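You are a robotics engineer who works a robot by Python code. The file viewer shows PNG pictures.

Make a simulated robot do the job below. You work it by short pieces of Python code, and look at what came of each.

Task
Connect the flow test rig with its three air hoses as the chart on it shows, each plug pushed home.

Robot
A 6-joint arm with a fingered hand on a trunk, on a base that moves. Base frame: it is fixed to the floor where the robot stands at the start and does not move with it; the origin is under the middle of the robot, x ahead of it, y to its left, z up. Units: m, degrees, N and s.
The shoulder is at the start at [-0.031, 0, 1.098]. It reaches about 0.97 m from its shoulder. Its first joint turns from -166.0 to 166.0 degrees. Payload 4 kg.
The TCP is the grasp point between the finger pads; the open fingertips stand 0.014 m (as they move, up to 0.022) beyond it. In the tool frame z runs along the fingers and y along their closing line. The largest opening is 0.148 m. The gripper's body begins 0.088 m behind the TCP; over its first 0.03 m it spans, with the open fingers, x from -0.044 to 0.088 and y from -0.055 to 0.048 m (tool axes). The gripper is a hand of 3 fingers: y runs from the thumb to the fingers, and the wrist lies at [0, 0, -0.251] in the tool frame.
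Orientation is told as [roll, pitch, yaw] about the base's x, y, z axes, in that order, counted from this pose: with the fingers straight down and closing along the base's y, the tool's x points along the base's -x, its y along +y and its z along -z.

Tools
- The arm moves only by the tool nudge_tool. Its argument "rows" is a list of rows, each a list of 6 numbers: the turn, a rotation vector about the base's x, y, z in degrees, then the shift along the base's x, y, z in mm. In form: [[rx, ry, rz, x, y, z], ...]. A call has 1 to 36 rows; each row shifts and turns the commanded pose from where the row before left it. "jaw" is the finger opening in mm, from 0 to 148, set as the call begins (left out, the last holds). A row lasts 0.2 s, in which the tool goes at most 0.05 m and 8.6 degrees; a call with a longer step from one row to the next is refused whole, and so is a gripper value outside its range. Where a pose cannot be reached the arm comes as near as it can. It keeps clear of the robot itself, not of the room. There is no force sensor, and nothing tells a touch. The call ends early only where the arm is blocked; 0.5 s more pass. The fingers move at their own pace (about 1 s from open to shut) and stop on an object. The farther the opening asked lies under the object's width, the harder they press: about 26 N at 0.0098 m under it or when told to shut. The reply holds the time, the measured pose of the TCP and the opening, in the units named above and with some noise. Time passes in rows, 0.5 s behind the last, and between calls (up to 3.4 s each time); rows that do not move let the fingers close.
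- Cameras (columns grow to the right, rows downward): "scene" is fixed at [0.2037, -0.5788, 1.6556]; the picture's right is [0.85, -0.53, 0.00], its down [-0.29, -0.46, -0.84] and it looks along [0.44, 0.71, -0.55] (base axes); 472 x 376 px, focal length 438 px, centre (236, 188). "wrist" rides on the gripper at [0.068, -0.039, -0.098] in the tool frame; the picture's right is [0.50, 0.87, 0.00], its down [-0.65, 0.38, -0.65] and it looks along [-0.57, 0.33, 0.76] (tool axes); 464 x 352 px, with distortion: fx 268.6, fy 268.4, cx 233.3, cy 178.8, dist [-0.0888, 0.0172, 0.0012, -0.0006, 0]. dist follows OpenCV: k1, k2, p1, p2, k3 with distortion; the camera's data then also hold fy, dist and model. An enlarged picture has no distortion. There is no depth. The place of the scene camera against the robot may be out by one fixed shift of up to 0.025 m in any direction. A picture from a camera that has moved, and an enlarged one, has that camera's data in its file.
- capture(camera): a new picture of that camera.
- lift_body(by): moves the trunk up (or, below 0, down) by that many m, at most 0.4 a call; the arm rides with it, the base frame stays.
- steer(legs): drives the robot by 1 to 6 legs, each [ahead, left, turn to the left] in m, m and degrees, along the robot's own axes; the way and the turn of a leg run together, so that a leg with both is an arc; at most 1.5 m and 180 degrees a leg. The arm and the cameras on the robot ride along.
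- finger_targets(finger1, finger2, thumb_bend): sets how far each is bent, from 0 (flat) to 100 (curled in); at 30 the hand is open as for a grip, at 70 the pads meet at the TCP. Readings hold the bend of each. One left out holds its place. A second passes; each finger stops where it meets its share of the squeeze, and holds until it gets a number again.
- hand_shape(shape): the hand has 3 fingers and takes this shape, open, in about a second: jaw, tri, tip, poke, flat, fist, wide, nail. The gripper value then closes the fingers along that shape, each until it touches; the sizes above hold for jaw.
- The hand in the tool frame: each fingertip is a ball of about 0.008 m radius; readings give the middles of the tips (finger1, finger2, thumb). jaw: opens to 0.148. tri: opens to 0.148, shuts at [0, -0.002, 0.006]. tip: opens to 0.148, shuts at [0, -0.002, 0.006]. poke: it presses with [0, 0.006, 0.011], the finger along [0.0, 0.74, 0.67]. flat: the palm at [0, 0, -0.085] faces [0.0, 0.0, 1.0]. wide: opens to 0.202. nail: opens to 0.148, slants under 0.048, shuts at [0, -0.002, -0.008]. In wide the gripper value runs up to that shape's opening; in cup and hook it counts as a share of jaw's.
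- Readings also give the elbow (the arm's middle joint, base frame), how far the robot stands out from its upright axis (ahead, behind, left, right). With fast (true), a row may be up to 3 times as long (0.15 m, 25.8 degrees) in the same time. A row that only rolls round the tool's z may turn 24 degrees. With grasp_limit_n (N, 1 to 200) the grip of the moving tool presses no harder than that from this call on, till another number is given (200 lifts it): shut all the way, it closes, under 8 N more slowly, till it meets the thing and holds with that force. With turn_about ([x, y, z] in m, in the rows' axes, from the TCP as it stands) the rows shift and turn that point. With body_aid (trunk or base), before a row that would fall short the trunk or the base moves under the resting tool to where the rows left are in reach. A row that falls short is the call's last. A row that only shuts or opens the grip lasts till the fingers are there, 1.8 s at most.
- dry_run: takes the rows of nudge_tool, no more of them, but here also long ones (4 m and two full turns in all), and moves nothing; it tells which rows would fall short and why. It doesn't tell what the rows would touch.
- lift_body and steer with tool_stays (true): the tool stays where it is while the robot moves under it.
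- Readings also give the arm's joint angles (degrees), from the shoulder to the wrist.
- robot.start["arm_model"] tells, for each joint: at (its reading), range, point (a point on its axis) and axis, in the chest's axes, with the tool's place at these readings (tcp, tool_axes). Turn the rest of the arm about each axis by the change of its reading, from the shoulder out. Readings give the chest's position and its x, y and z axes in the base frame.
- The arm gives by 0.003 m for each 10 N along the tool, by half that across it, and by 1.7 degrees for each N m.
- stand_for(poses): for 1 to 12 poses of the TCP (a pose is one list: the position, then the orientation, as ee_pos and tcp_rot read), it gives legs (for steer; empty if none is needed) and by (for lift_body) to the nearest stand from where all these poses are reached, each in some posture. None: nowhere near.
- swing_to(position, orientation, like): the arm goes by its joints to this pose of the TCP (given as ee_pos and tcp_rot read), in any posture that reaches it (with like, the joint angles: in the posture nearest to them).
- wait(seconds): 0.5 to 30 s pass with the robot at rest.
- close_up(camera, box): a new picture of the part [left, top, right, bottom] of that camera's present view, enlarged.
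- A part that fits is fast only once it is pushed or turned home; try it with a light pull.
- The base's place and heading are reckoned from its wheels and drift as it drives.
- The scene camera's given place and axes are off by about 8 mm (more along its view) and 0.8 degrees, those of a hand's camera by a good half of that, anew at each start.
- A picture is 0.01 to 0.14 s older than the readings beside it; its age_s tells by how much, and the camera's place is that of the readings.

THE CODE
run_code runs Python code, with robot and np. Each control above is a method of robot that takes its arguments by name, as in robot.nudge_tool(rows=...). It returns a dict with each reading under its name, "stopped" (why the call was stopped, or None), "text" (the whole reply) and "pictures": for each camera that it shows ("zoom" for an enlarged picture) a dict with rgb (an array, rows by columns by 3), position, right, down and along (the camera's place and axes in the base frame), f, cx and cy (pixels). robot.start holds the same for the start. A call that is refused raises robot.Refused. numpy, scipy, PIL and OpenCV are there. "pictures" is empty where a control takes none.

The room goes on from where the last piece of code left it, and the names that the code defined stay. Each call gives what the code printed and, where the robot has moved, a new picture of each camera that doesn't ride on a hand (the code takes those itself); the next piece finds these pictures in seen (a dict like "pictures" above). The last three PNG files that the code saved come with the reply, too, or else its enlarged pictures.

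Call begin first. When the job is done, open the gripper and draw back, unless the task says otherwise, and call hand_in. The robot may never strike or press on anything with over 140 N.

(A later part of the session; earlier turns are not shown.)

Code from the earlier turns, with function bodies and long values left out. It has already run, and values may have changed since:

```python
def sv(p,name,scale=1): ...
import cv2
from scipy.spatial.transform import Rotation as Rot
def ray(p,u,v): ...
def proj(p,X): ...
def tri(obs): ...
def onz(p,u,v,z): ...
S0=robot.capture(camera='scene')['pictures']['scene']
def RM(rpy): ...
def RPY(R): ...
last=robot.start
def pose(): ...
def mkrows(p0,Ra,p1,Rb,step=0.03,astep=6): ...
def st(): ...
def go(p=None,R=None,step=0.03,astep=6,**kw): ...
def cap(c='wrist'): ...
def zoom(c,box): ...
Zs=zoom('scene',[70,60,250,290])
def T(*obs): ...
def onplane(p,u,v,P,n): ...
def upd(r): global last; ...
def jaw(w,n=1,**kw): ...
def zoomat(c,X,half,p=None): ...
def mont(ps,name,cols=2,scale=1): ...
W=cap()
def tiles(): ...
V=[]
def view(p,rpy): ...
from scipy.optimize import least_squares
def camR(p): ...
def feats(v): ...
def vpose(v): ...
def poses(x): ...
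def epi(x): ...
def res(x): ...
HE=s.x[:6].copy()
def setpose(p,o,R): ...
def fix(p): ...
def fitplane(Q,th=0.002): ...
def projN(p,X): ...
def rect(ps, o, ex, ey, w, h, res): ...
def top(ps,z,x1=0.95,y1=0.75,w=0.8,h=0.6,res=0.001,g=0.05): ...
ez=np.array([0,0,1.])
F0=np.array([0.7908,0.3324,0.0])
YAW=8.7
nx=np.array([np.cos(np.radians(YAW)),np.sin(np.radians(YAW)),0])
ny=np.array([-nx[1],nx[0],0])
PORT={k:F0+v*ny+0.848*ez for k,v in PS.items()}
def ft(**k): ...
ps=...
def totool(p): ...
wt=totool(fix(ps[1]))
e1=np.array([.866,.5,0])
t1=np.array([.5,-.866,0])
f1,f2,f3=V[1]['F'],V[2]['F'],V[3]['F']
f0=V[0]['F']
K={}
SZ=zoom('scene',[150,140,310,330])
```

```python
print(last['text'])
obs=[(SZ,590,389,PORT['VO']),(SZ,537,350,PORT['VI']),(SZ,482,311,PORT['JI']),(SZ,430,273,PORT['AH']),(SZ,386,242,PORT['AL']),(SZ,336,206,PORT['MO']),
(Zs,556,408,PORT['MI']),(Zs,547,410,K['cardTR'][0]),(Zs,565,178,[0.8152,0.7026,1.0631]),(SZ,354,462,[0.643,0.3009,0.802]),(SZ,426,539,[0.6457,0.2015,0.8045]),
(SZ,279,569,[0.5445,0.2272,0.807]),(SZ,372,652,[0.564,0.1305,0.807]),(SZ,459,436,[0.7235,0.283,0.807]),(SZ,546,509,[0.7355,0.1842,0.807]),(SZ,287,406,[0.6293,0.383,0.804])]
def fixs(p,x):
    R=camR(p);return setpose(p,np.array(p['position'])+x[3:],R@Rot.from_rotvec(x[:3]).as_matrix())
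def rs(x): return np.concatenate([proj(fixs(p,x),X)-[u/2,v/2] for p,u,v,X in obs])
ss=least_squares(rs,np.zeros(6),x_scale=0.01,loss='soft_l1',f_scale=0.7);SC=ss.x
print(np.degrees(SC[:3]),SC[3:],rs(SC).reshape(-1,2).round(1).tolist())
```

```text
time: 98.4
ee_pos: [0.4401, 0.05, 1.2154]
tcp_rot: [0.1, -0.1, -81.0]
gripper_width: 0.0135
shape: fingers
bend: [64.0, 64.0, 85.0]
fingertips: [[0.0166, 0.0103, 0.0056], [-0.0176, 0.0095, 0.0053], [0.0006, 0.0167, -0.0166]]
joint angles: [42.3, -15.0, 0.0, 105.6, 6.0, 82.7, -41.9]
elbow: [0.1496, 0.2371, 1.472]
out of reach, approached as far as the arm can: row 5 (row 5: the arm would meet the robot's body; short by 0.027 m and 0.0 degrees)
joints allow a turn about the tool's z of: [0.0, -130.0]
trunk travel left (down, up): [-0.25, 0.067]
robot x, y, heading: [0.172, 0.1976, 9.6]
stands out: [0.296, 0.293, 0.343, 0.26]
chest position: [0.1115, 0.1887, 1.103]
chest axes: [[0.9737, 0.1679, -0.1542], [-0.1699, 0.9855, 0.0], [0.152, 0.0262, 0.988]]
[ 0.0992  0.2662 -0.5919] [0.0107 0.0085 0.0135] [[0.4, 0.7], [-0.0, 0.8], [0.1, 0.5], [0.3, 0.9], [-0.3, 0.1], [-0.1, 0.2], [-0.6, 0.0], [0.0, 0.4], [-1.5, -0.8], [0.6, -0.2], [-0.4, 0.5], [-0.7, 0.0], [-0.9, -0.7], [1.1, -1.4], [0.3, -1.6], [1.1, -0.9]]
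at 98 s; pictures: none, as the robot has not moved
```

```python
KNOWN={'time','ee_pos','tcp_rot','gripper_width','shape','bend','fingertips','joint angles','elbow',"joints allow a turn about the tool's z of",'trunk travel left (down, up)','robot x, y, heading','stands out','chest position','chest axes'}
def upd(r):
    global last
    if 'ee_pos' in r: last=r
    if r.get('stopped'): print('STOPPED',r['stopped'])
    for l in r['text'].split('\n'):
        if l.split(':')[0] not in KNOWN: print('NOTE',l);r['note']=l
    return r
def fs(p): return fixs(p,SC)
AM=robot.start['arm_model'];JI=[0,1,3,4,5,6]
def fk(q):
    Rc=np.array(last['chest axes']).T;pc=np.array(last['chest position'])
    R=Rc.copy();t=pc.copy();fr=[]
    for k,i in enumerate(JI):
        a=np.array(AM['axis'][i]);a/=np.linalg.norm(a);c=np.array(AM['point'][i])
        Ri=Rot.from_rotvec(a*np.radians(q[k]-AM['at'][i])).as_matrix()
        t=t+R@(c-Ri@c);R=R@Ri;fr.append((R@c+t,R@a))
    return R@np.array(AM['tcp'])+t,R@np.array(AM['tool_axes']).T,fr
def qnow(): return np.array(last['joint angles'])[JI]
def ik(p,R,q0=None):
    q0=qnow() if q0 is None else q0
    def f(q):
        a,b,_=fk(q);return np.r_[a-p,0.3*Rot.from_matrix(b@R.T).as_rotvec()]
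    s=least_squares(f,q0,x_scale=30);return s.x,np.linalg.norm(s.fun)
def qok(q): return all(AM['range'][i][0]<=q[k]<=AM['range'][i][1] for k,i in enumerate(JI))
def seg(a,b,r,n,name): return [(np.array(a)+(np.array(b)-np.array(a))*t,r,name) for t in np.linspace(0,1,n)]
def hand_spheres(ro=0.020):
    S=seg([0,0,-0.22],[0,0,-0.16],0.035,4,'neck')+[(np.array([0,0,-0.125]),0.046,'palm'),(np.array([0.076,-0.044,-0.108]),0.024,'cam'),(np.array([0.05,-0.03,-0.12]),0.018,'cam')]
    dr=ro-0.019
    for sx in (1,-1):
        e=np.array([.866*sx,.5,0])
        P_=[e*ro+[0,0,0.006],e*(0.0366+dr*0.8)+[0,0,-0.010],e*(0.05+dr*0.5)+[0,0,-0.040],e*0.036+[0,0,-0.095]]
        S+=[(P_[0],0.008,'tip')]+seg(P_[1],P_[2],0.011,3,'finger')+seg(P_[2],P_[3],0.012,4,'finger')
    S+=seg([0,-0.036,-0.095],[0,-0.025,-0.038],0.012,4,'thumb')+seg([0,-0.025,-0.038],[0,0.028,-0.036],0.011,4,'thumb')
    return S
def spheres(p,R,q,ro=0.02):
    _,_,fr=fk(q);Wc=p+R@[0,0,-0.251];a4=fr[3][1];a5=fr[4][1]
    S=[(p+R@c,r,n) for c,r,n in hand_spheres(ro)]
    S+=seg(Wc-0.02*a5,Wc+0.02*a5,0.037,3,'wrist')+seg(Wc-0.03*a4,Wc-0.19*a4,0.036,7,'fore')+seg(Wc-0.21*a4,Wc-0.30*a4,0.043,4,'fore2')+[(fr[2][0],0.07,'elbow')]
    return S
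def rectd(X,o,a,b):
    d=X-o;u=np.clip(d@a/(a@a),0,1);v=np.clip(d@b/(b@b),0,1);return np.linalg.norm(d-u*a-v*b)
def boxd(X,lo,hi):
    c=np.array([(X-F0)@nx,(X-F0)@ny,X[2]]);d=np.maximum(np.maximum(np.array(lo)-c,c-np.array(hi)),0);return np.linalg.norm(d)
cy=np.array([-0.048,0.999,0])
def trid(X,a,b,c):
    pts=np.array([a+(b-a)*u+(c-a)*v for u in np.linspace(0,1,15) for v in np.linspace(0,1,15) if u+v<=1.001]);return pts
RIB=np.vstack([trid(0,np.array([0.63,0.383,0.80])+k*cy,np.array([0.45,0.375,0.80])+k*cy,np.array([0.575,0.38,1.02])+k*cy) for k in (0,0.25)])
def obst(X):
    return {'card':rectd(X,np.array([0.4524,0.2933,0.8]),np.array([0.150,0.008,0.262]),0.415*cy)-0.002,
     'rib':np.linalg.norm(RIB-X,axis=1).min()-0.002,
     'card2':rectd(X,np.array([0.6712,0.677,0.8]),np.array([0.145,0.026,0.263]),0.415*np.array([-0.17,0.985,0]))-0.002,
     'rigbox':boxd(X,[0,-0.146,0.7],[0.1,0.322,0.906]),'shelf':boxd(X,[0.018,-0.11,0.7],[0.1,0.28,1.02]),'panel':boxd(X,[0.072,-0.146,0.7],[0.1,0.322,1.30]),
     'table':X[2]-0.7995}
def clear(p,R,q0=None,ro=0.02,show=True):
    q,e=ik(p,R,q0);out={}
    for c,r,n in spheres(p,R,q,ro):
        for k,d in obst(c).items():
            if k not in out or d-r<out[k][0]: out[k]=(d-r,n)
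    if show: print('q',q.round(0),'ok' if qok(q) and e<1e-3 else 'BAD %.3f'%e,{k:(round(v[0]*1000),v[1]) for k,v in out.items() if v[0]<0.06})
    return q,out
p,R=pose();print(fk(qnow())[0],p)
z=fs(zoom('scene',[0,20,260,227]));im=cv2.resize(np.asarray(z['rgb']).astype('uint8'),None,fx=2,fy=2)
for c,r,n in spheres(p,R,qnow()):
    u,v=proj(z,c)*2;cv2.circle(im,(int(u),int(v)),int(2*r*z['f']/((c-z['position'])@z['along'])),(255,0,0),1)
sv({'rgb':im},'a.png')
# pinch frame
PIN=np.array([0,0.009,0.006])
def Rgrip(yaw,th,roll=0):
    d=np.array([np.cos(np.radians(yaw)),np.sin(np.radians(yaw)),0]);l=np.cross(ez,d)
    R=np.c_[l,d,-ez]
    return Rot.from_rotvec(d*np.radians(roll)).as_matrix()@Rot.from_rotvec(-l*np.radians(th)).as_matrix()@R
for k in ['MI','MO','AL','VO']:
  for th in [15,20]:
    R=Rgrip(YAW,th)
    for back in (0.018,0.040):
        print(k,th,back,end=' ');clear(PORT[k]-back*nx-R@PIN,R)
```

```text
[0.4414 0.0499 1.2161] [0.4401 0.05   1.2154]
MI 15 0.018 q [-28.  52.  63. -16.  45.  39.] ok {'card': (22, 'wrist'), 'rib': (42, 'cam'), 'card2': (22, 'finger'), 'rigbox': (0, 'thumb'), 'shelf': (18, 'thumb'), 'table': (41, 'tip')}
MI 15 0.04 q [-29.  49.  70. -18.  41.  42.] ok {'card': (4, 'wrist'), 'rib': (24, 'cam'), 'card2': (28, 'finger'), 'rigbox': (22, 'thumb'), 'shelf': (40, 'thumb'), 'table': (41, 'tip')}
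MI 20 0.018 q [-29.  50.  69. -23.  37.  46.] ok {'card': (-2, 'wrist'), 'rib': (33, 'cam'), 'card2': (23, 'finger'), 'rigbox': (3, 'finger'), 'shelf': (21, 'finger'), 'table': (41, 'tip')}
MI 20 0.04 q [-30.  47.  75. -26.  35.  50.] ok {'card': (-18, 'wrist'), 'rib': (16, 'cam'), 'card2': (30, 'finger'), 'rigbox': (25, 'finger'), 'shelf': (43, 'finger'), 'table': (41, 'tip')}
MO 15 0.018 q [-24.  48.  72. -15.  39.  35.] ok {'card': (29, 'wrist'), 'rib': (42, 'cam'), 'rigbox': (0, 'thumb'), 'shelf': (18, 'thumb'), 'table': (41, 'tip')}
MO 15 0.04 q [-24.  45.  78. -17.  36.  37.] ok {'card': (9, 'wrist'), 'rib': (24, 'cam'), 'rigbox': (22, 'thumb'), 'shelf': (40, 'thumb'), 'table': (41, 'tip')}
MO 20 0.018 q [-24.  46.  78. -23.  32.  42.] ok {'card': (5, 'wrist'), 'rib': (33, 'cam'), 'rigbox': (3, 'finger'), 'shelf': (21, 'finger'), 'table': (41, 'tip')}
MO 20 0.04 q [-25.  43.  84. -26.  29.  46.] ok {'card': (-14, 'wrist'), 'rib': (17, 'cam'), 'rigbox': (25, 'finger'), 'shelf': (43, 'finger'), 'table': (41, 'tip')}
AL 15 0.018 q [-17.  44.  80. -13.  34.  28.] ok {'card': (38, 'wrist'), 'rigbox': (0, 'thumb'), 'shelf': (18, 'thumb'), 'table': (41, 'tip')}
AL 15 0.04 q [-18.  41.  86. -15.  31.  30.] ok {'card': (17, 'wrist'), 'rigbox': (22, 'thumb'), 'shelf': (40, 'thumb'), 'table': (41, 'tip')}
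AL 20 0.018 q [-18.  42.  85. -20.  27.  35.] ok {'card': (13, 'wrist'), 'rigbox': (3, 'finger'), 'shelf': (21, 'finger'), 'table': (41, 'tip')}
AL 20 0.04 q [-19.  40.  91. -23.  24.  39.] ok {'card': (-7, 'wrist'), 'rigbox': (25, 'finger'), 'shelf': (43, 'finger'), 'table': (41, 'tip')}
VO 15 0.018 q [  7.  40.  87.   5.  29. -10.] ok {'rigbox': (0, 'thumb'), 'shelf': (18, 'thumb'), 'table': (41, 'tip')}
VO 15 0.04 q [  7.  37.  93.   6.  26. -11.] ok {'rigbox': (22, 'thumb'), 'shelf': (40, 'thumb'), 'table': (41, 'tip')}
VO 20 0.018 q [  7.  38.  93.   9.  21. -14.] ok {'rigbox': (3, 'finger'), 'shelf': (21, 'finger'), 'table': (41, 'tip')}
VO 20 0.04 q [  8.  36.  98.  11.  18. -16.] ok {'rigbox': (25, 'finger'), 'shelf': (43, 'finger'), 'table': (41, 'tip')}
at 98 s; pictures: a.png
```

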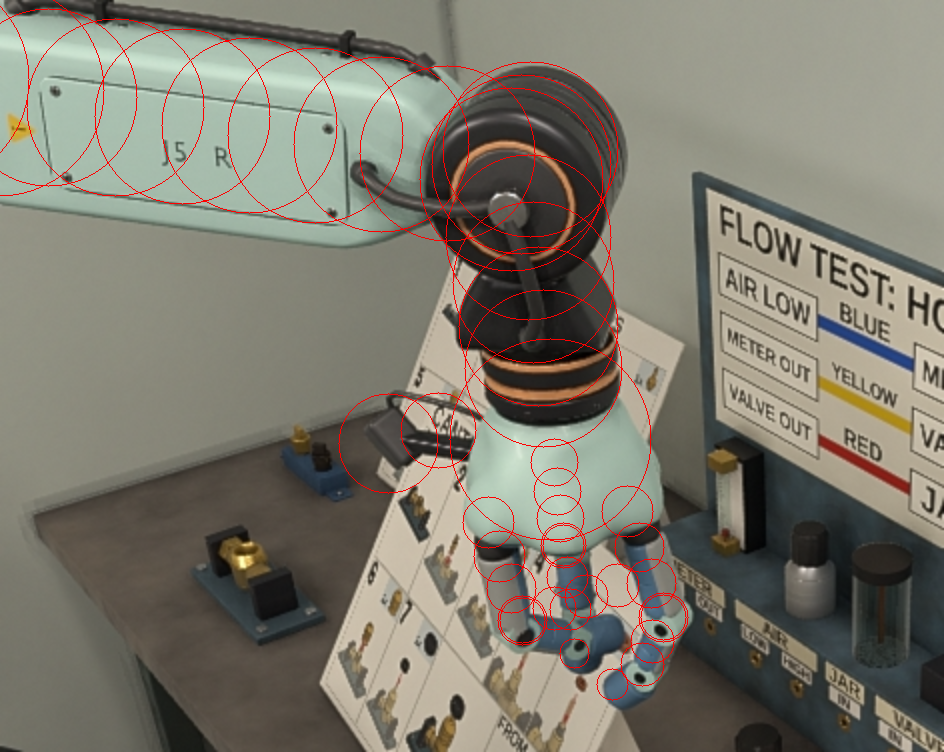

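```python
def spheres(p,R,q,ro=0.02):
    _,_,fr=fk(q);Wc=p+R@[0,0,-0.251];a4=fr[3][1];a5=fr[4][1]
    S=[(p+R@c,r,n) for c,r,n in hand_spheres(ro)]
    S+=seg(Wc-0.026*a5,Wc+0.026*a5,0.039,3,'wrist')+seg(Wc-0.06*a4,Wc-0.30*a4,0.048,9,'fore')+[(fr[2][0],0.07,'elbow')]
    return S
def pinch():
    p,R=pose();return p+R@PIN
def gyaw():
    R=pose()[1];l=R[:,0];return np.degrees(np.arctan2(l[1],l[0]))-90
def path(wps,step=0.03,astep=6,check=True,run=True,**kw):
    # wps: list of (pinch point, R); straight pieces from the measured pose
    p0,Ra=pose();a=p0+Ra@PIN;rows=[];q=qnow();worst={};bad=False
    for b,Rb in wps:
        b=np.array(b,float);rv=Rot.from_matrix(Rb@Ra.T).as_rotvec(degrees=True)
        n=int(max(1,np.ceil(np.linalg.norm(b-a)/step),np.ceil(np.linalg.norm(rv)/astep)))
        for i in range(1,n+1):
            R=Rot.from_rotvec(rv*i/n,degrees=True).as_matrix()@Ra;p=a+(b-a)*i/n-R@PIN
            rows.append(list(map(float,np.r_[rv/n,(p-p0)*1000])));p0=p
            if check and (i%max(1,int(0.015/step))==0 or i==n):
                q,o=clear(p,R,q,show=False);bad|=not qok(q) or np.linalg.norm(fk(q)[0]-p)>0.002
                for k,v in o.items():
                    if k not in worst or v[0]<worst[k][0]:worst[k]=v
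        a,Ra=b,Rb
    if check:
        print('rows',len(rows),'q end',q.round(0),'BAD' if bad else '',{k:(round(v[0]*1000),v[1]) for k,v in worst.items() if v[0]<0.04})
        if bad or min(v[0] for k,v in worst.items() if k not in('table','rigbox'))<0.004: print('NOT RUN');return None
    if not run:return rows
    for i in range(0,len(rows),36):
        r=upd(robot.nudge_tool(rows=rows[i:i+36],**kw))
        if r.get('stopped') or r.get('note'):break
    print('pinch',pinch().round(4),'yaw %.1f'%gyaw(),'j',last['joint angles'],'t',last['time'])
    return r
ft(thumb_bend=100,finger1=61,finger2=61)
BR=np.array([0.5995,0.1368,0.8085])
path([([0.55,0.08,1.10],Rgrip(0,0)),([0.58,0.10,1.05],Rgrip(-85,5)),(BR+[0,0,0.12],Rgrip(-170,11)),(BR+[0,0,0.05],Rgrip(-170,11))])
def wz(box=(170,70,370,222)): return fix(zoom('wrist',box))
def sz(X,half=25): 
    return fs(zoomat('scene',X,half,fs(S0)))
def marks(p,Xs,sc=2,col=(0,255,0)):
    im=cv2.resize(np.asarray(p['rgb']).astype('uint8'),None,fx=sc,fy=sc,interpolation=cv2.INTER_CUBIC)
    for X,r in Xs:
        u,v=proj(p,X)*sc;rr=sc*r*p['f']/((X-p['position'])@p['along'])
        cv2.circle(im,(int(round(u)),int(round(v))),max(1,int(rr)),col,1)
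    return im
def tips():
    p,R=pose();return [p+R@np.array(t) for t in last['fingertips']]
w=wz();sv({'rgb':marks(w,[(t,0.008) for t in tips()]+[(BR-[0,0,0.0015],0.0075),(np.array([0.564,0.1305,0.807]),0.003)])},'a.png')
z=sz(BR+[0,0,0.03],35);sv({'rgb':marks(z,[(t,0.008) for t in tips()]+[(BR-[0,0,0.0015],0.0075)])},'b.png')
```

```text
{'thumb_bend': 100, 'finger1': 61, 'finger2': 61} [61.0, 61.0, 100.0] [[0.0207, 0.0133, 0.0065], [-0.0221, 0.0118, 0.0058], [-0.0003, 0.0275, -0.0379]] 0.0365 99.4
rows 39 q end [ 15.  32. 101.  -1.  49. 165.]  {}
pinch [0.6013 0.1372 0.859 ] yaw -169.8 j [15.2, 32.4, 0.0, 100.4, -0.9, 49.2, 164.9] t 108.2
at 108 s; pictures: scene, a.png, b.png
```

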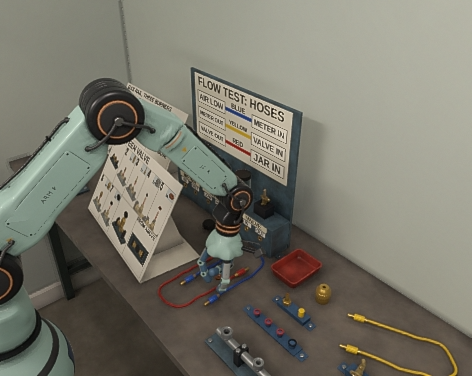

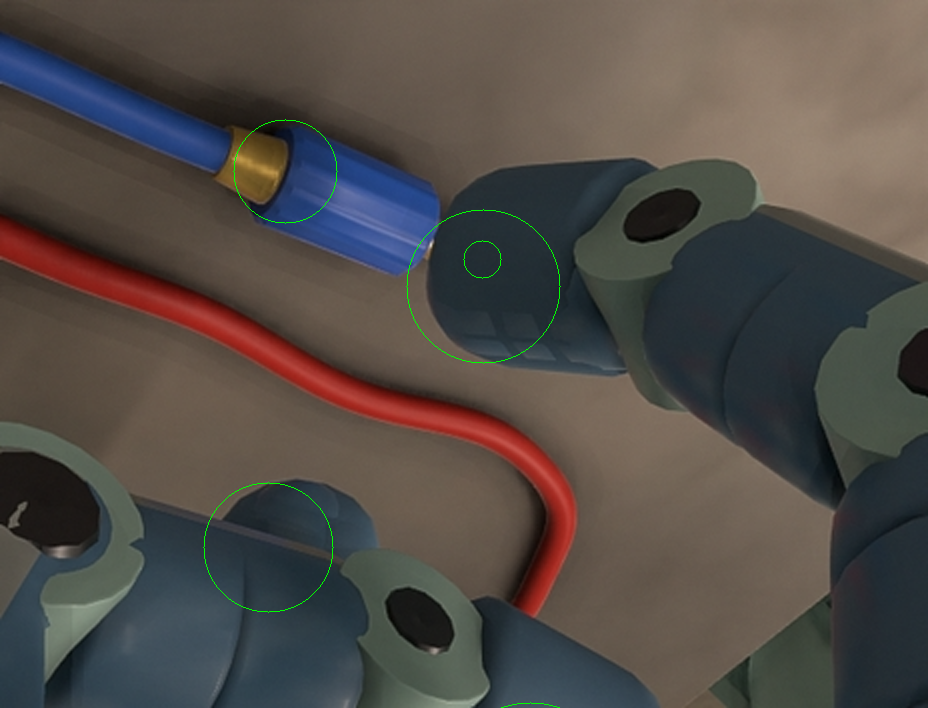

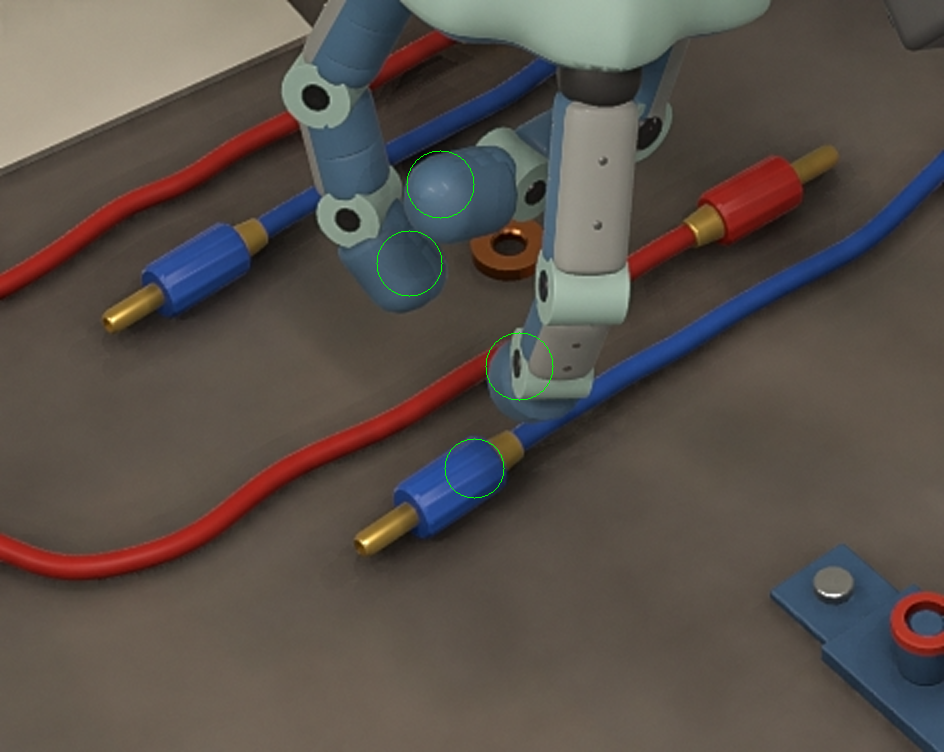

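```python
print(last['ee_pos'],last['tcp_rot'],totool(w)['position'])
upd(robot.wait(seconds=1));st()
r=robot.capture(camera='wrist');print(r.keys())
w=wz();print(totool(w)['position'],camR(totool(w)))
wr=cap();print(totool(wr)['position'],camR(totool(wr)))
print(last['fingertips'])
sv({'rgb':marks(w,[(t,0.008) for t in tips()]+[(BR-[0,0,0.0015],0.0075),(np.array([0.564,0.1305,0.807]),0.003)])},'a.png')
sv({'rgb':top([fix(wr),w],0.807,x1=0.66,y1=0.2,w=0.12,h=0.12,res=0.00015,g=0.01)},'b.png')
```

```text
[0.6111, 0.139, 0.8632] [11.0, 0.0, 100.2] [ 0.067  -0.0357 -0.1026]
pos [0.6112, 0.139, 0.8635] rot [10.9, 0.0, 100.2] w 0.0364 j [15.2, 32.3, 0.0, 100.5, -0.9, 49.1, 164.9] elb [0.4134, 0.1785, 1.3576] t 109.2
dict_keys(['stopped', 'text', 'taken', 'pictures'])
[ 0.067  -0.0357 -0.1027] [[ 0.4994 -0.6505 -0.5722]
 [ 0.8664  0.3799  0.3242]
 [ 0.0065 -0.6577  0.7533]]
[ 0.0684 -0.0383 -0.0989] [[ 0.501  -0.6557 -0.5648]
 [ 0.8654  0.3793  0.3273]
 [-0.0004 -0.6529  0.7576]]
[[0.0207, 0.0133, 0.0065], [-0.0221, 0.0118, 0.0058], [-0.0003, 0.0275, -0.0379]]
at 109 s; pictures: scene, a.png, b.png
```

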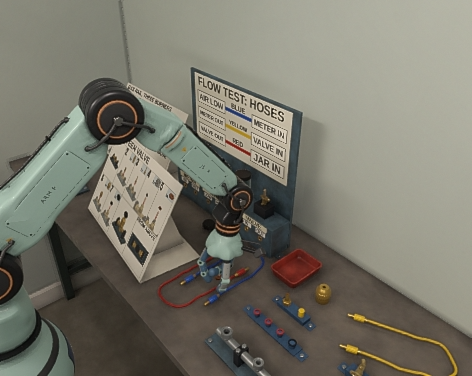

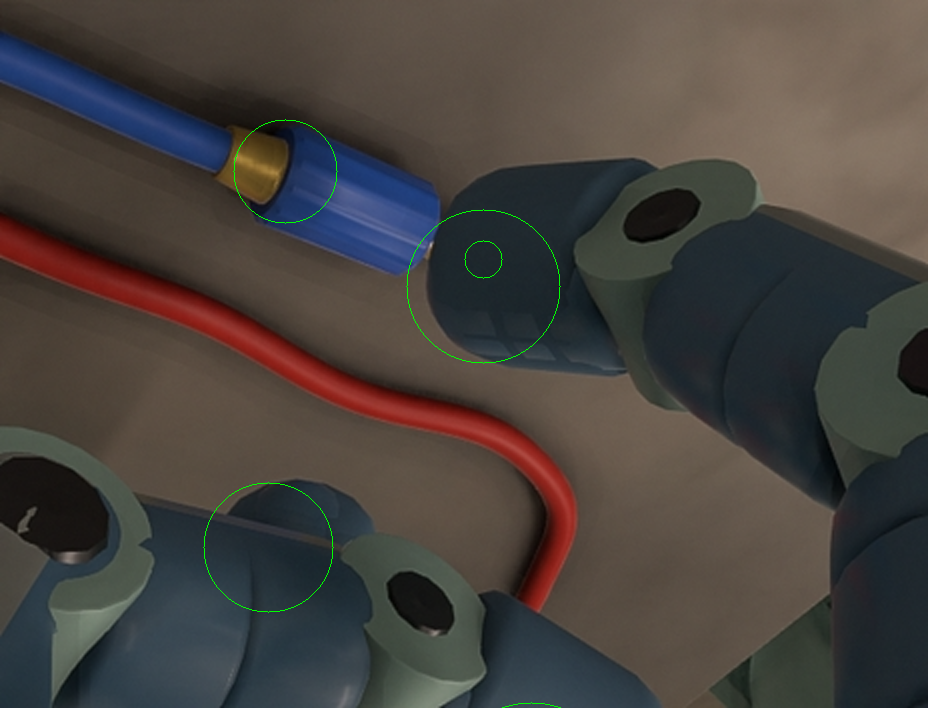

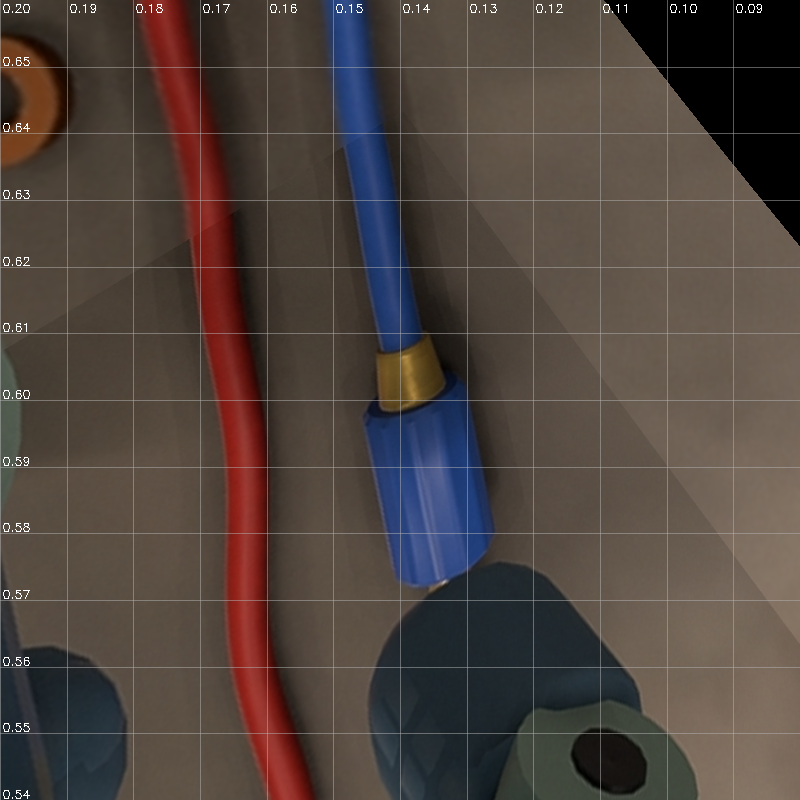

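```python
HE[3]=-0.0001
TC=np.array([0.068,-0.039,-0.098])
def nud(d,rv=(0,0,0),n=1,**kw):
    return upd(robot.nudge_tool(rows=[list(map(float,np.r_[np.array(rv,float)/n,np.array(d,float)/n]))]*n,**kw))
BR=np.array([0.5965,0.1368,0.8085])
path([(BR+[0,0,0.006],Rgrip(-170,11))],step=0.01)
upd(robot.wait(seconds=0.5))
def look(X=None,half=22,box=(170,90,370,242),extra=[]):
    global w,z
    X=pinch() if X is None else X
    w=wz(box);sv({'rgb':marks(w,extra)},'a.png')
    z=sz(X,half);sv({'rgb':marks(z,extra)},'b.png')
look(extra=[(t,0.008) for t in tips()[:2]]);print(pinch())
```

```text
rows 5 q end [ 15.  37. 101.  -1.  44. 165.]  {'table': (7, 'tip')}
pinch [0.5955 0.1357 0.8146] yaw -169.8 j [15.1, 37.0, 0.0, 101.4, -1.0, 43.6, 165.2] t 110.5
[0.5956 0.1357 0.8148]
at 111 s; pictures: scene, a.png, b.png
```

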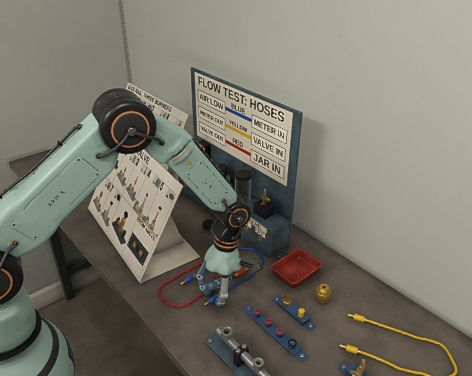

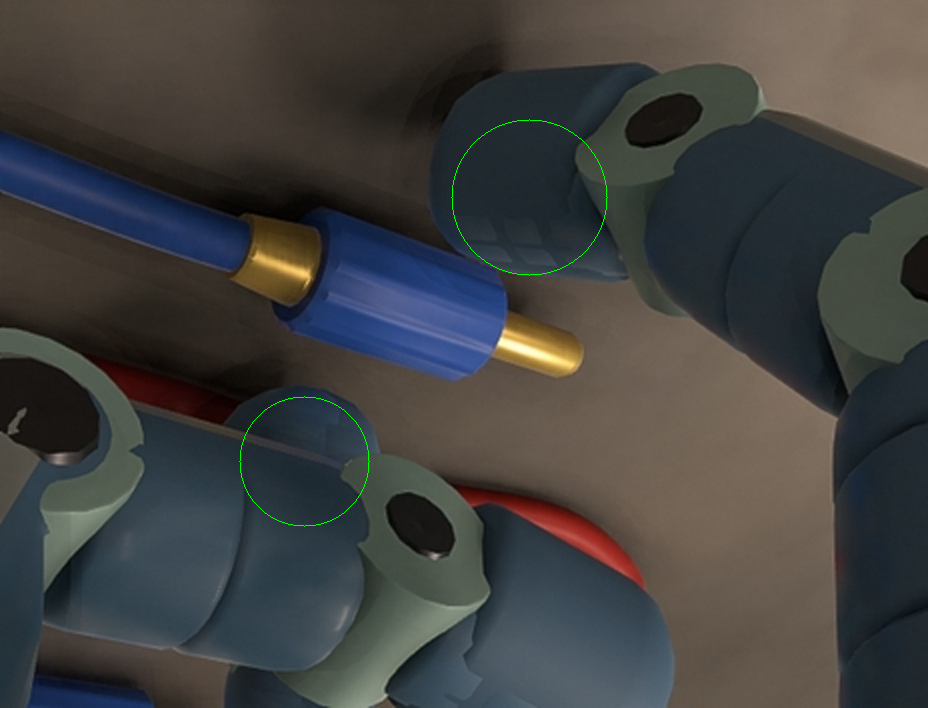

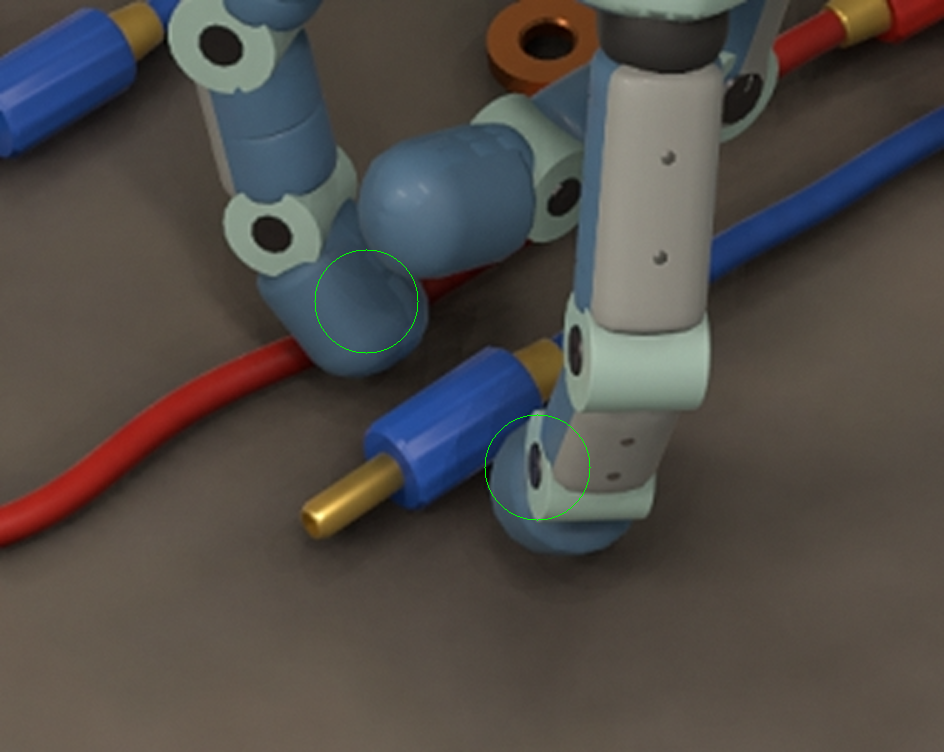

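```python
def campose():
    p=cap();return p
def bluec(p):
    im=np.asarray(p['rgb']).astype(int);m=(im[...,0]>120)&(im[...,1]>90)&(im[...,2]<im[...,1]*0.6)
    v,u=np.nonzero(m);return u.mean().round(2),v.mean().round(2),len(u)
for k in range(5):
    r=nud([0,0,-1.5]);w=wz((200,110,330,210))
    print(pinch(),w['position'],last['tcp_rot'],last['fingertips'][:2],bluec(w))
look()
```

```text
[0.5952 0.136  0.8125] [0.6733 0.0832 0.9098] [10.9, 0.0, 100.2] [[0.0207, 0.0133, 0.0065], [-0.0221, 0.0118, 0.0058]] (np.float64(231.81), np.float64(172.19), 2202)
[0.5951 0.1363 0.8101] [0.6734 0.084  0.9086] [10.9, 0.0, 100.2] [[0.0207, 0.0133, 0.0065], [-0.0221, 0.0118, 0.0058]] (np.float64(239.78), np.float64(181.14), 2098)
[0.5962 0.136  0.8103] [0.6733 0.0836 0.9069] [10.9, 0.0, 100.2] [[0.0207, 0.0133, 0.0065], [-0.0221, 0.0118, 0.0058]] (np.float64(221.05), np.float64(180.27), 2558)
[0.594  0.1355 0.8099] [0.6743 0.083  0.9062] [10.9, 0.0, 100.2] [[0.0207, 0.0133, 0.0065], [-0.0221, 0.0139, 0.0057]] (np.float64(226.49), np.float64(186.03), 2479)
[0.5948 0.1372 0.8087] [0.6738 0.0828 0.9067] [11.0, 0.0, 100.2] [[0.0212, 0.0121, 0.0054], [-0.0211, 0.0122, 0.0053]] (np.float64(213.62), np.float64(179.38), 2836)
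at 114 s; pictures: scene, a.png, b.png
```

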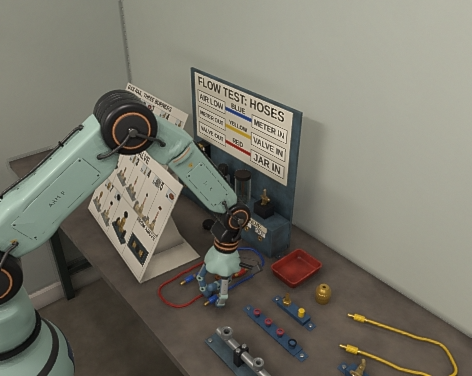

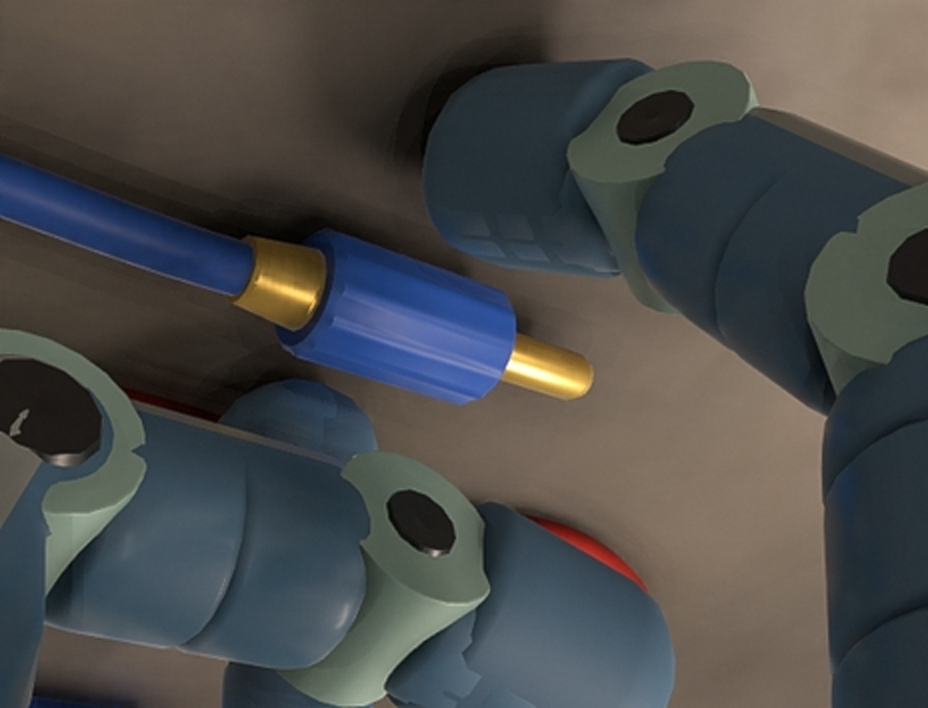

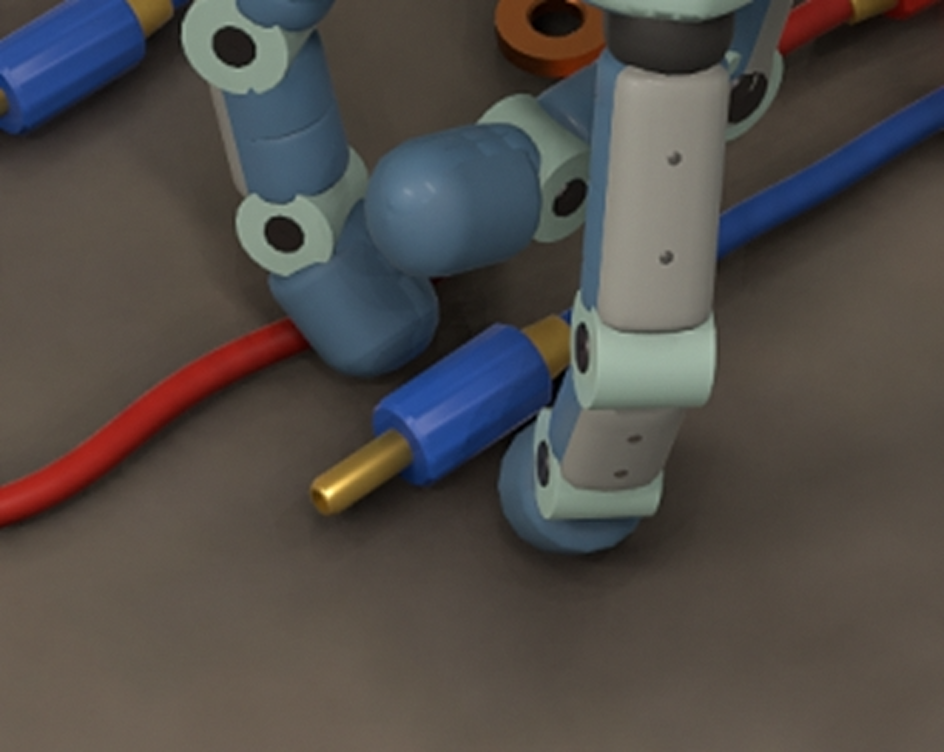

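```python
nud([0,0,2.5]);upd(robot.wait(seconds=0.5))
RCT=np.array([[0.5,-0.6547,-0.5669],[0.866,0.378,0.3273],[0,-0.6547,0.7559]])
RCT=Rot.from_matrix(RCT).as_matrix()
def toolcam(p):
    # the picture with its (corrected) fixed place in the tool frame
    return fix(setpose(p,TC.copy(),RCT))
def plugmodel(tip,d):
    d=d/np.linalg.norm(d);a=np.cross(d,[0.1,0.2,1]);a/=np.linalg.norm(a);b=np.cross(d,a);t=np.linspace(0,2*np.pi,40)
    return [tip-d*s_+r*(np.cos(t)[:,None]*a+np.sin(t)[:,None]*b) for s_,r in PLUG]
PLUG=[(0,0.0022),(0.001,0.003),(0.016,0.003),(0.016,0.0075),(0.041,0.0075),(0.041,0.005),(0.049,0.0038)]
def drawplug(p,tip,d,sc=2,im=None):
    im=marks(p,[],sc) if im is None else im
    for c in plugmodel(np.array(tip),np.array(d)):
        u,v=projN(p,c);cv2.polylines(im,[np.round(np.c_[u,v]*sc*16).astype('int32')],False,(0,255,0),1,cv2.LINE_AA,4)
    return im
w=wz((210,120,320,204))
sv(w,'a.png',2)
print(pinch())
```

```text
[0.5969 0.1369 0.8101]
at 115 s; pictures: scene, a.png
```

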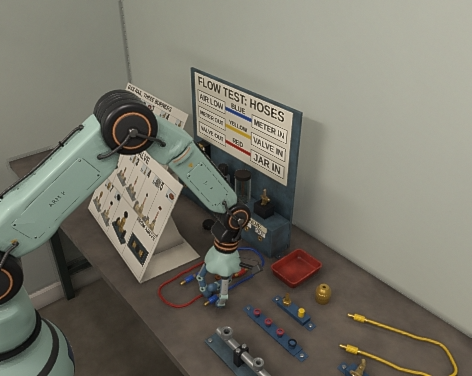

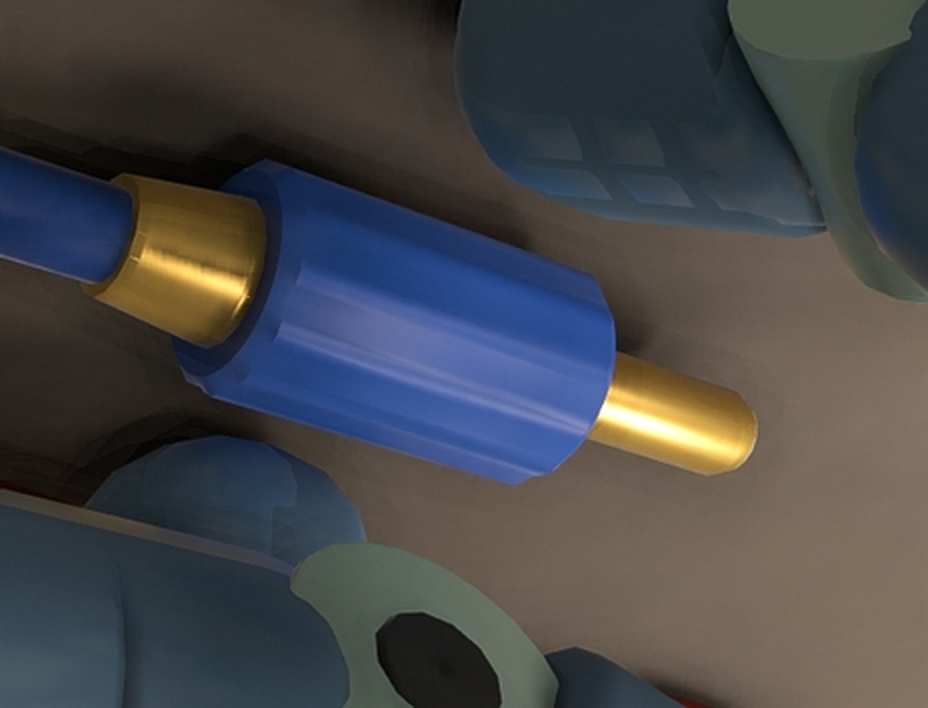

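```python
tp=onz(w,738/2,436/2,0.807);rc=onz(w,226/2,266/2,0.807);fe=onz(w,110/2,232/2,0.807)
d=(tp-rc)/np.linalg.norm(tp-rc);print(tp,rc,fe,np.linalg.norm(tp-rc),np.linalg.norm(tp-fe),np.degrees(np.arctan2(d[1],d[0])))
sv({'rgb':drawplug(w,tp,d)},'a.png')
def toolpose(p):
    # tool pose from a corrected wrist picture
    t=toolcam(p);R=camR(p)@camR(t).T;return np.array(p['position'])-R@t['position'],R
p,R=toolpose(w);pn=p+R@PIN;print(pn,'from tip',(tp-pn)@d,'lateral',(pn-tp)@np.cross(ez,d))
```

```text
[0.5643 0.1296 0.807 ] [0.604  0.1375 0.807 ] [0.6115 0.1393 0.807 ] 0.04051705068420651 0.04821954692018223 -168.69697694387958
[0.5973 0.1355 0.8095] from tip 0.03352623226840098 lateral 0.0006178892265881665
at 115 s; pictures: a.png
```

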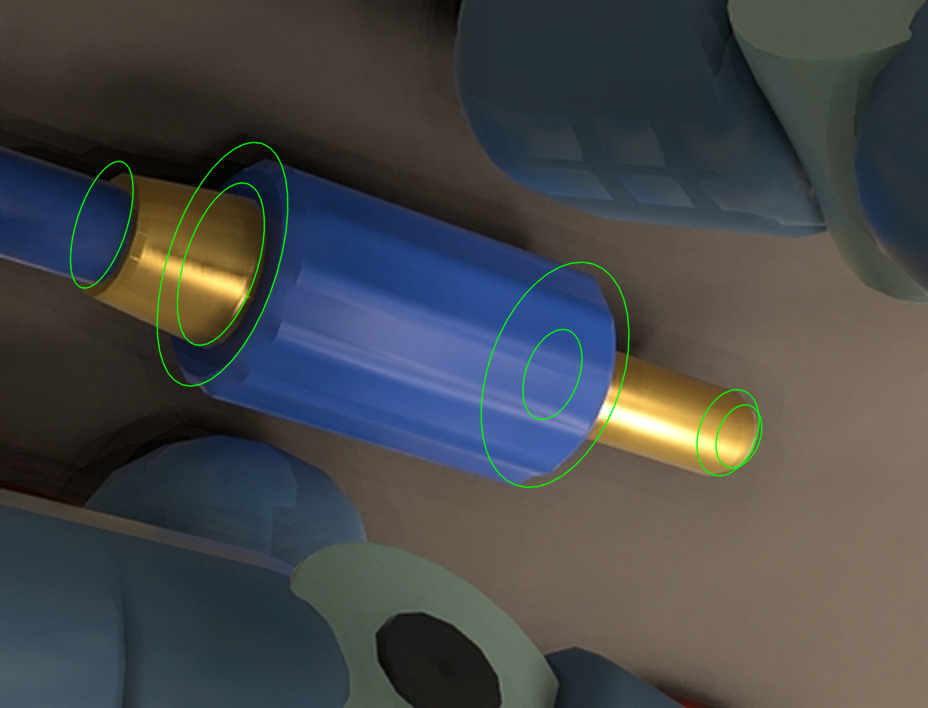

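```python
PLUG=[(0,0.0022),(0.001,0.003),(0.016,0.003),(0.017,0.0074),(0.0395,0.0074),(0.0405,0.005),(0.048,0.0036)]
nud([1.5,0.6,0])
ft(finger1=63,finger2=63)
ft(finger1=70,finger2=70);upd(robot.wait(seconds=0.5));print(last['fingertips'],last['bend'],pinch())
look()
```

```text
{'finger1': 63, 'finger2': 63} [63.0, 63.0, 100.0] [[0.0175, 0.0117, 0.0059], [-0.0189, 0.0102, 0.0058], [-0.0003, 0.0275, -0.0379]] 0.0361 116.8
{'finger1': 70, 'finger2': 70} [64.0, 71.0, 100.0] [[0.0157, 0.008, 0.008], [-0.008, -0.0016, 0.0064], [-0.0003, 0.0275, -0.0379]] 0.0382 118.1
[[0.0161, 0.009, 0.0093], [-0.0071, 0.0125, 0.0059], [0.0002, 0.0286, -0.039]] [63.0, 68.0, 100.0] [0.5967 0.1372 0.8122]
at 119 s; pictures: scene, a.png, b.png
```

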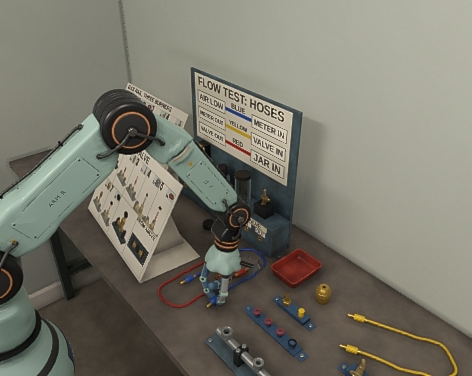

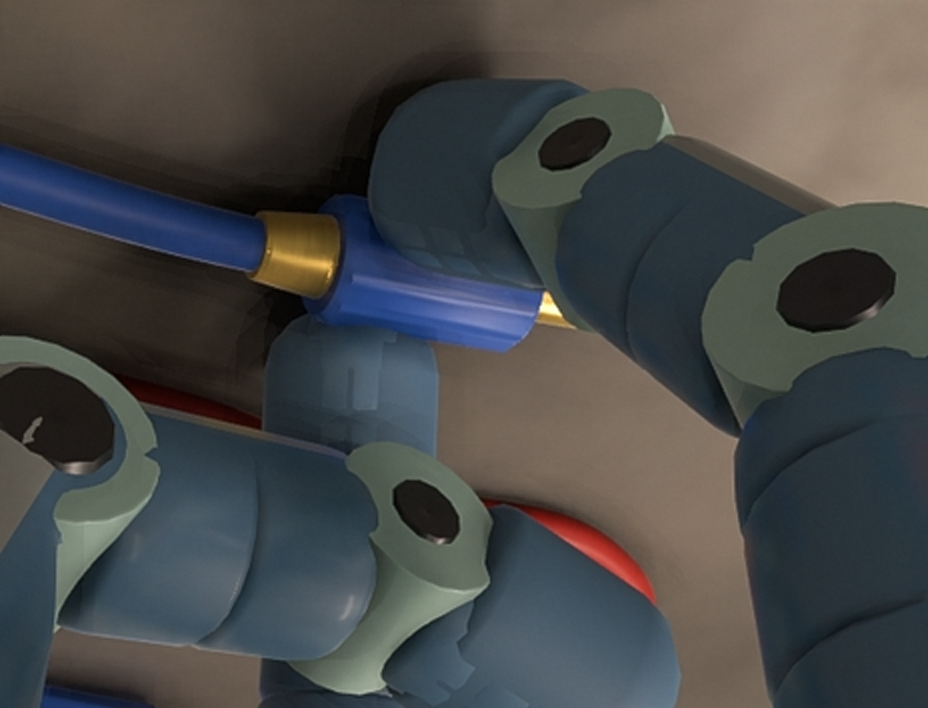

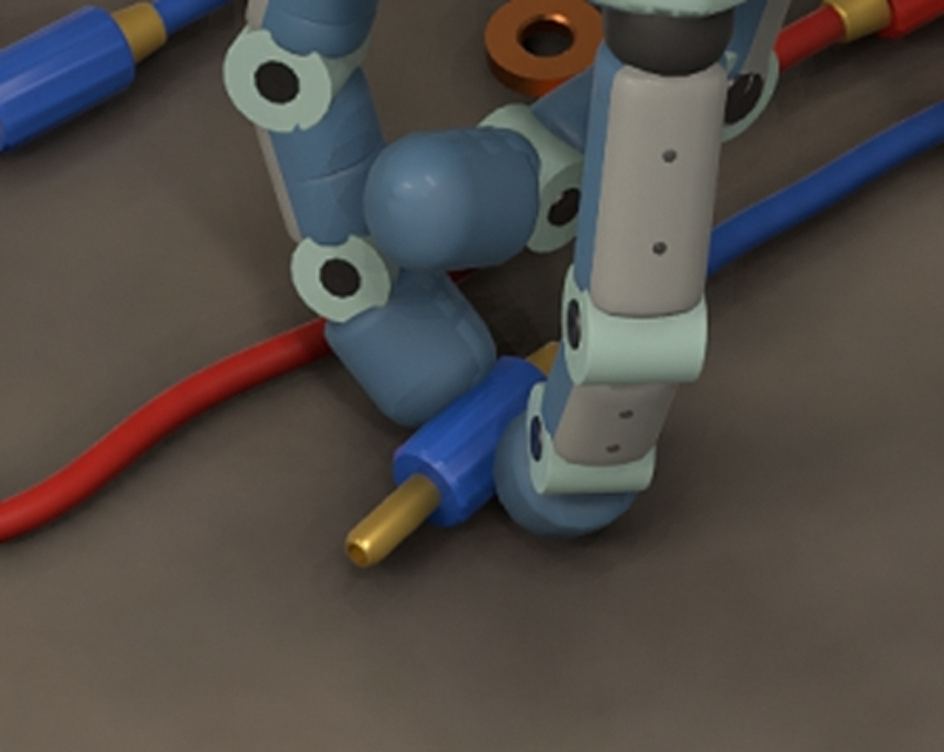

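```python
ws=[]
for k in range(4):
    upd(robot.wait(seconds=0.5));print(last['fingertips'],last['bend'],pinch(),last['tcp_rot']);ws.append(wz((190,100,340,214)))
mont(ws,'a.png');sv(cap(),'b.png',2)
```

```text
[[0.0158, 0.0066, 0.0077], [-0.0081, -0.0042, 0.0064], [-0.0004, 0.0287, -0.039]] [64.0, 71.0, 100.0] [0.5959 0.1368 0.8124] [11.0, 0.2, 100.3]
[[0.0128, 0.0076, 0.0068], [-0.0097, 0.0181, 0.0083], [-0.0006, 0.0281, -0.0388]] [66.0, 63.0, 100.0] [0.5966 0.135  0.8112] [10.9, 0.3, 100.3]
[[0.0121, 0.0067, 0.0067], [-0.0055, -0.0049, 0.0036], [-0.0006, 0.0281, -0.0388]] [66.0, 73.0, 100.0] [0.5965 0.1353 0.811 ] [10.9, 0.2, 100.2]
[[0.0118, 0.0081, 0.0073], [-0.007, 0.0025, 0.005], [0.0003, 0.0273, -0.0405]] [66.0, 70.0, 100.0] [0.5968 0.1353 0.811 ] [10.9, 0.2, 100.3]
at 121 s; pictures: scene, a.png, b.png
```

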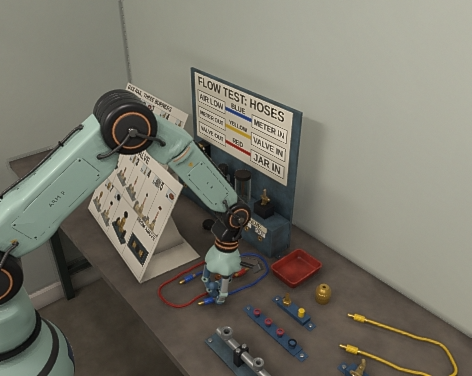

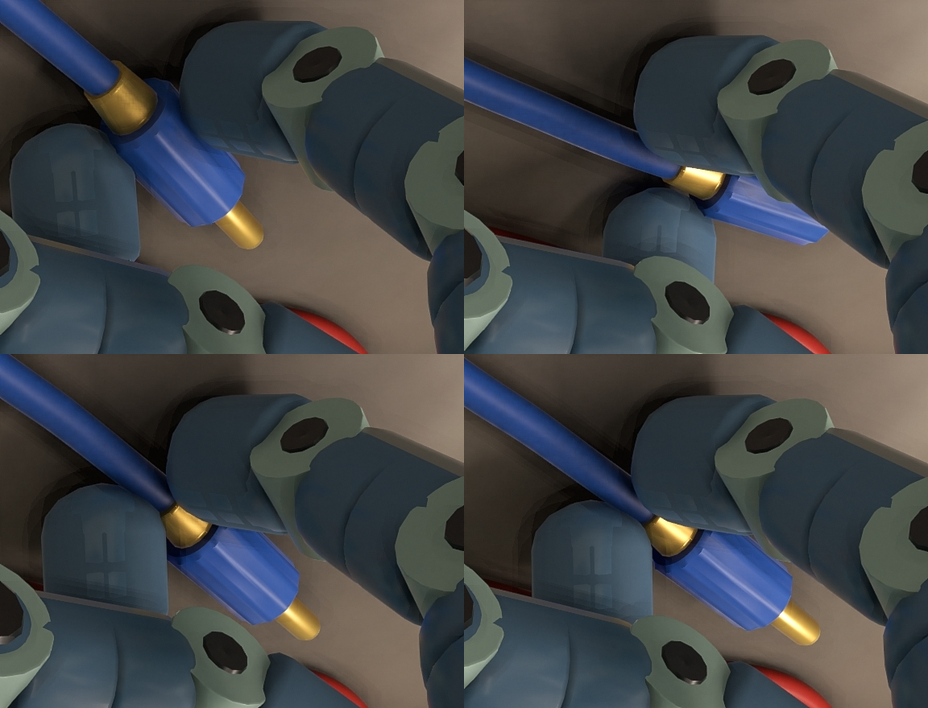

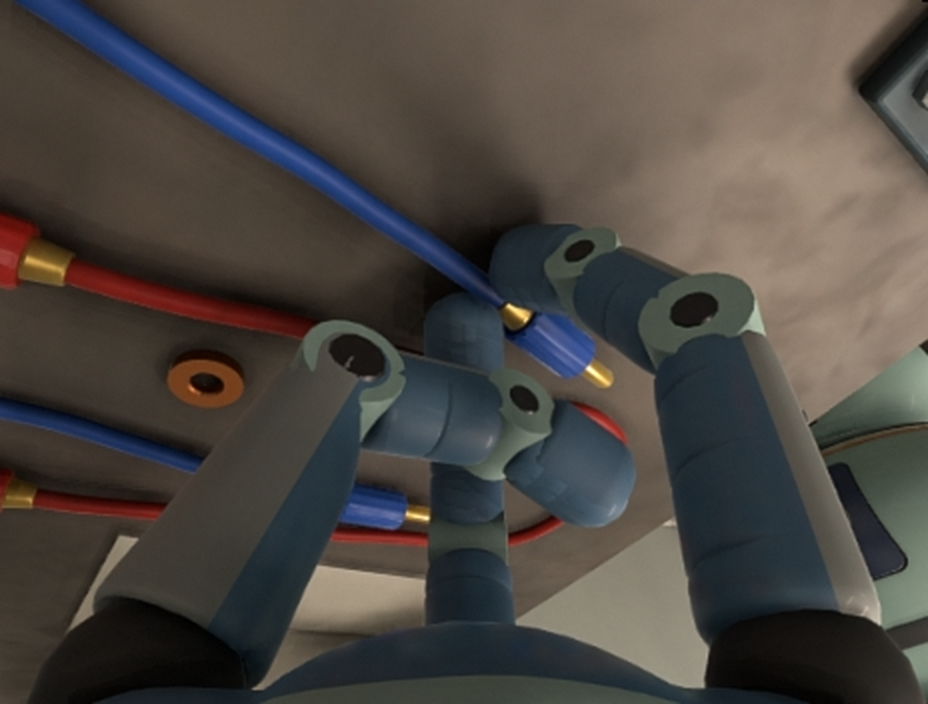

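```python
ft(finger1=61,finger2=61)
for k in range(2):
    upd(robot.wait(seconds=0.5));print(last['fingertips'],last['bend'])
nud([0,0,40],n=4);st()
for k in range(2):
    upd(robot.wait(seconds=0.5));print(last['fingertips'],last['bend'])
look(half=40,box=(130,30,400,235))
```

```text
{'finger1': 61, 'finger2': 61} [62.0, 59.0, 100.0] [[0.0178, 0.0123, 0.0069], [-0.0245, 0.0135, 0.0057], [-0.0001, 0.029, -0.0386]] 0.0371 122.7
[[0.018, 0.0098, 0.0052], [-0.0207, 0.0133, 0.0065], [0.0, 0.0291, -0.0376]] [64.0, 61.0, 100.0]
[[0.0221, 0.0127, 0.0076], [-0.0211, 0.0121, 0.0051], [0.0, 0.0291, -0.0376]] [60.0, 61.0, 100.0]
pos [0.6064, 0.1386, 0.8529] rot [10.9, 0.0, 100.3] w 0.0369 j [15.2, 33.2, 0.0, 101.3, -0.9, 47.4, 165.0] elb [0.418, 0.1791, 1.3528] t 125.0
[[0.0218, 0.0131, 0.0059], [-0.0208, 0.0135, 0.0059], [0.0, 0.0291, -0.0376]] [61.0, 61.0, 100.0]
[[0.0218, 0.0131, 0.0059], [-0.0208, 0.0135, 0.0059], [0.0, 0.0291, -0.0376]] [61.0, 61.0, 100.0]
at 126 s; pictures: scene, a.png, b.png
```

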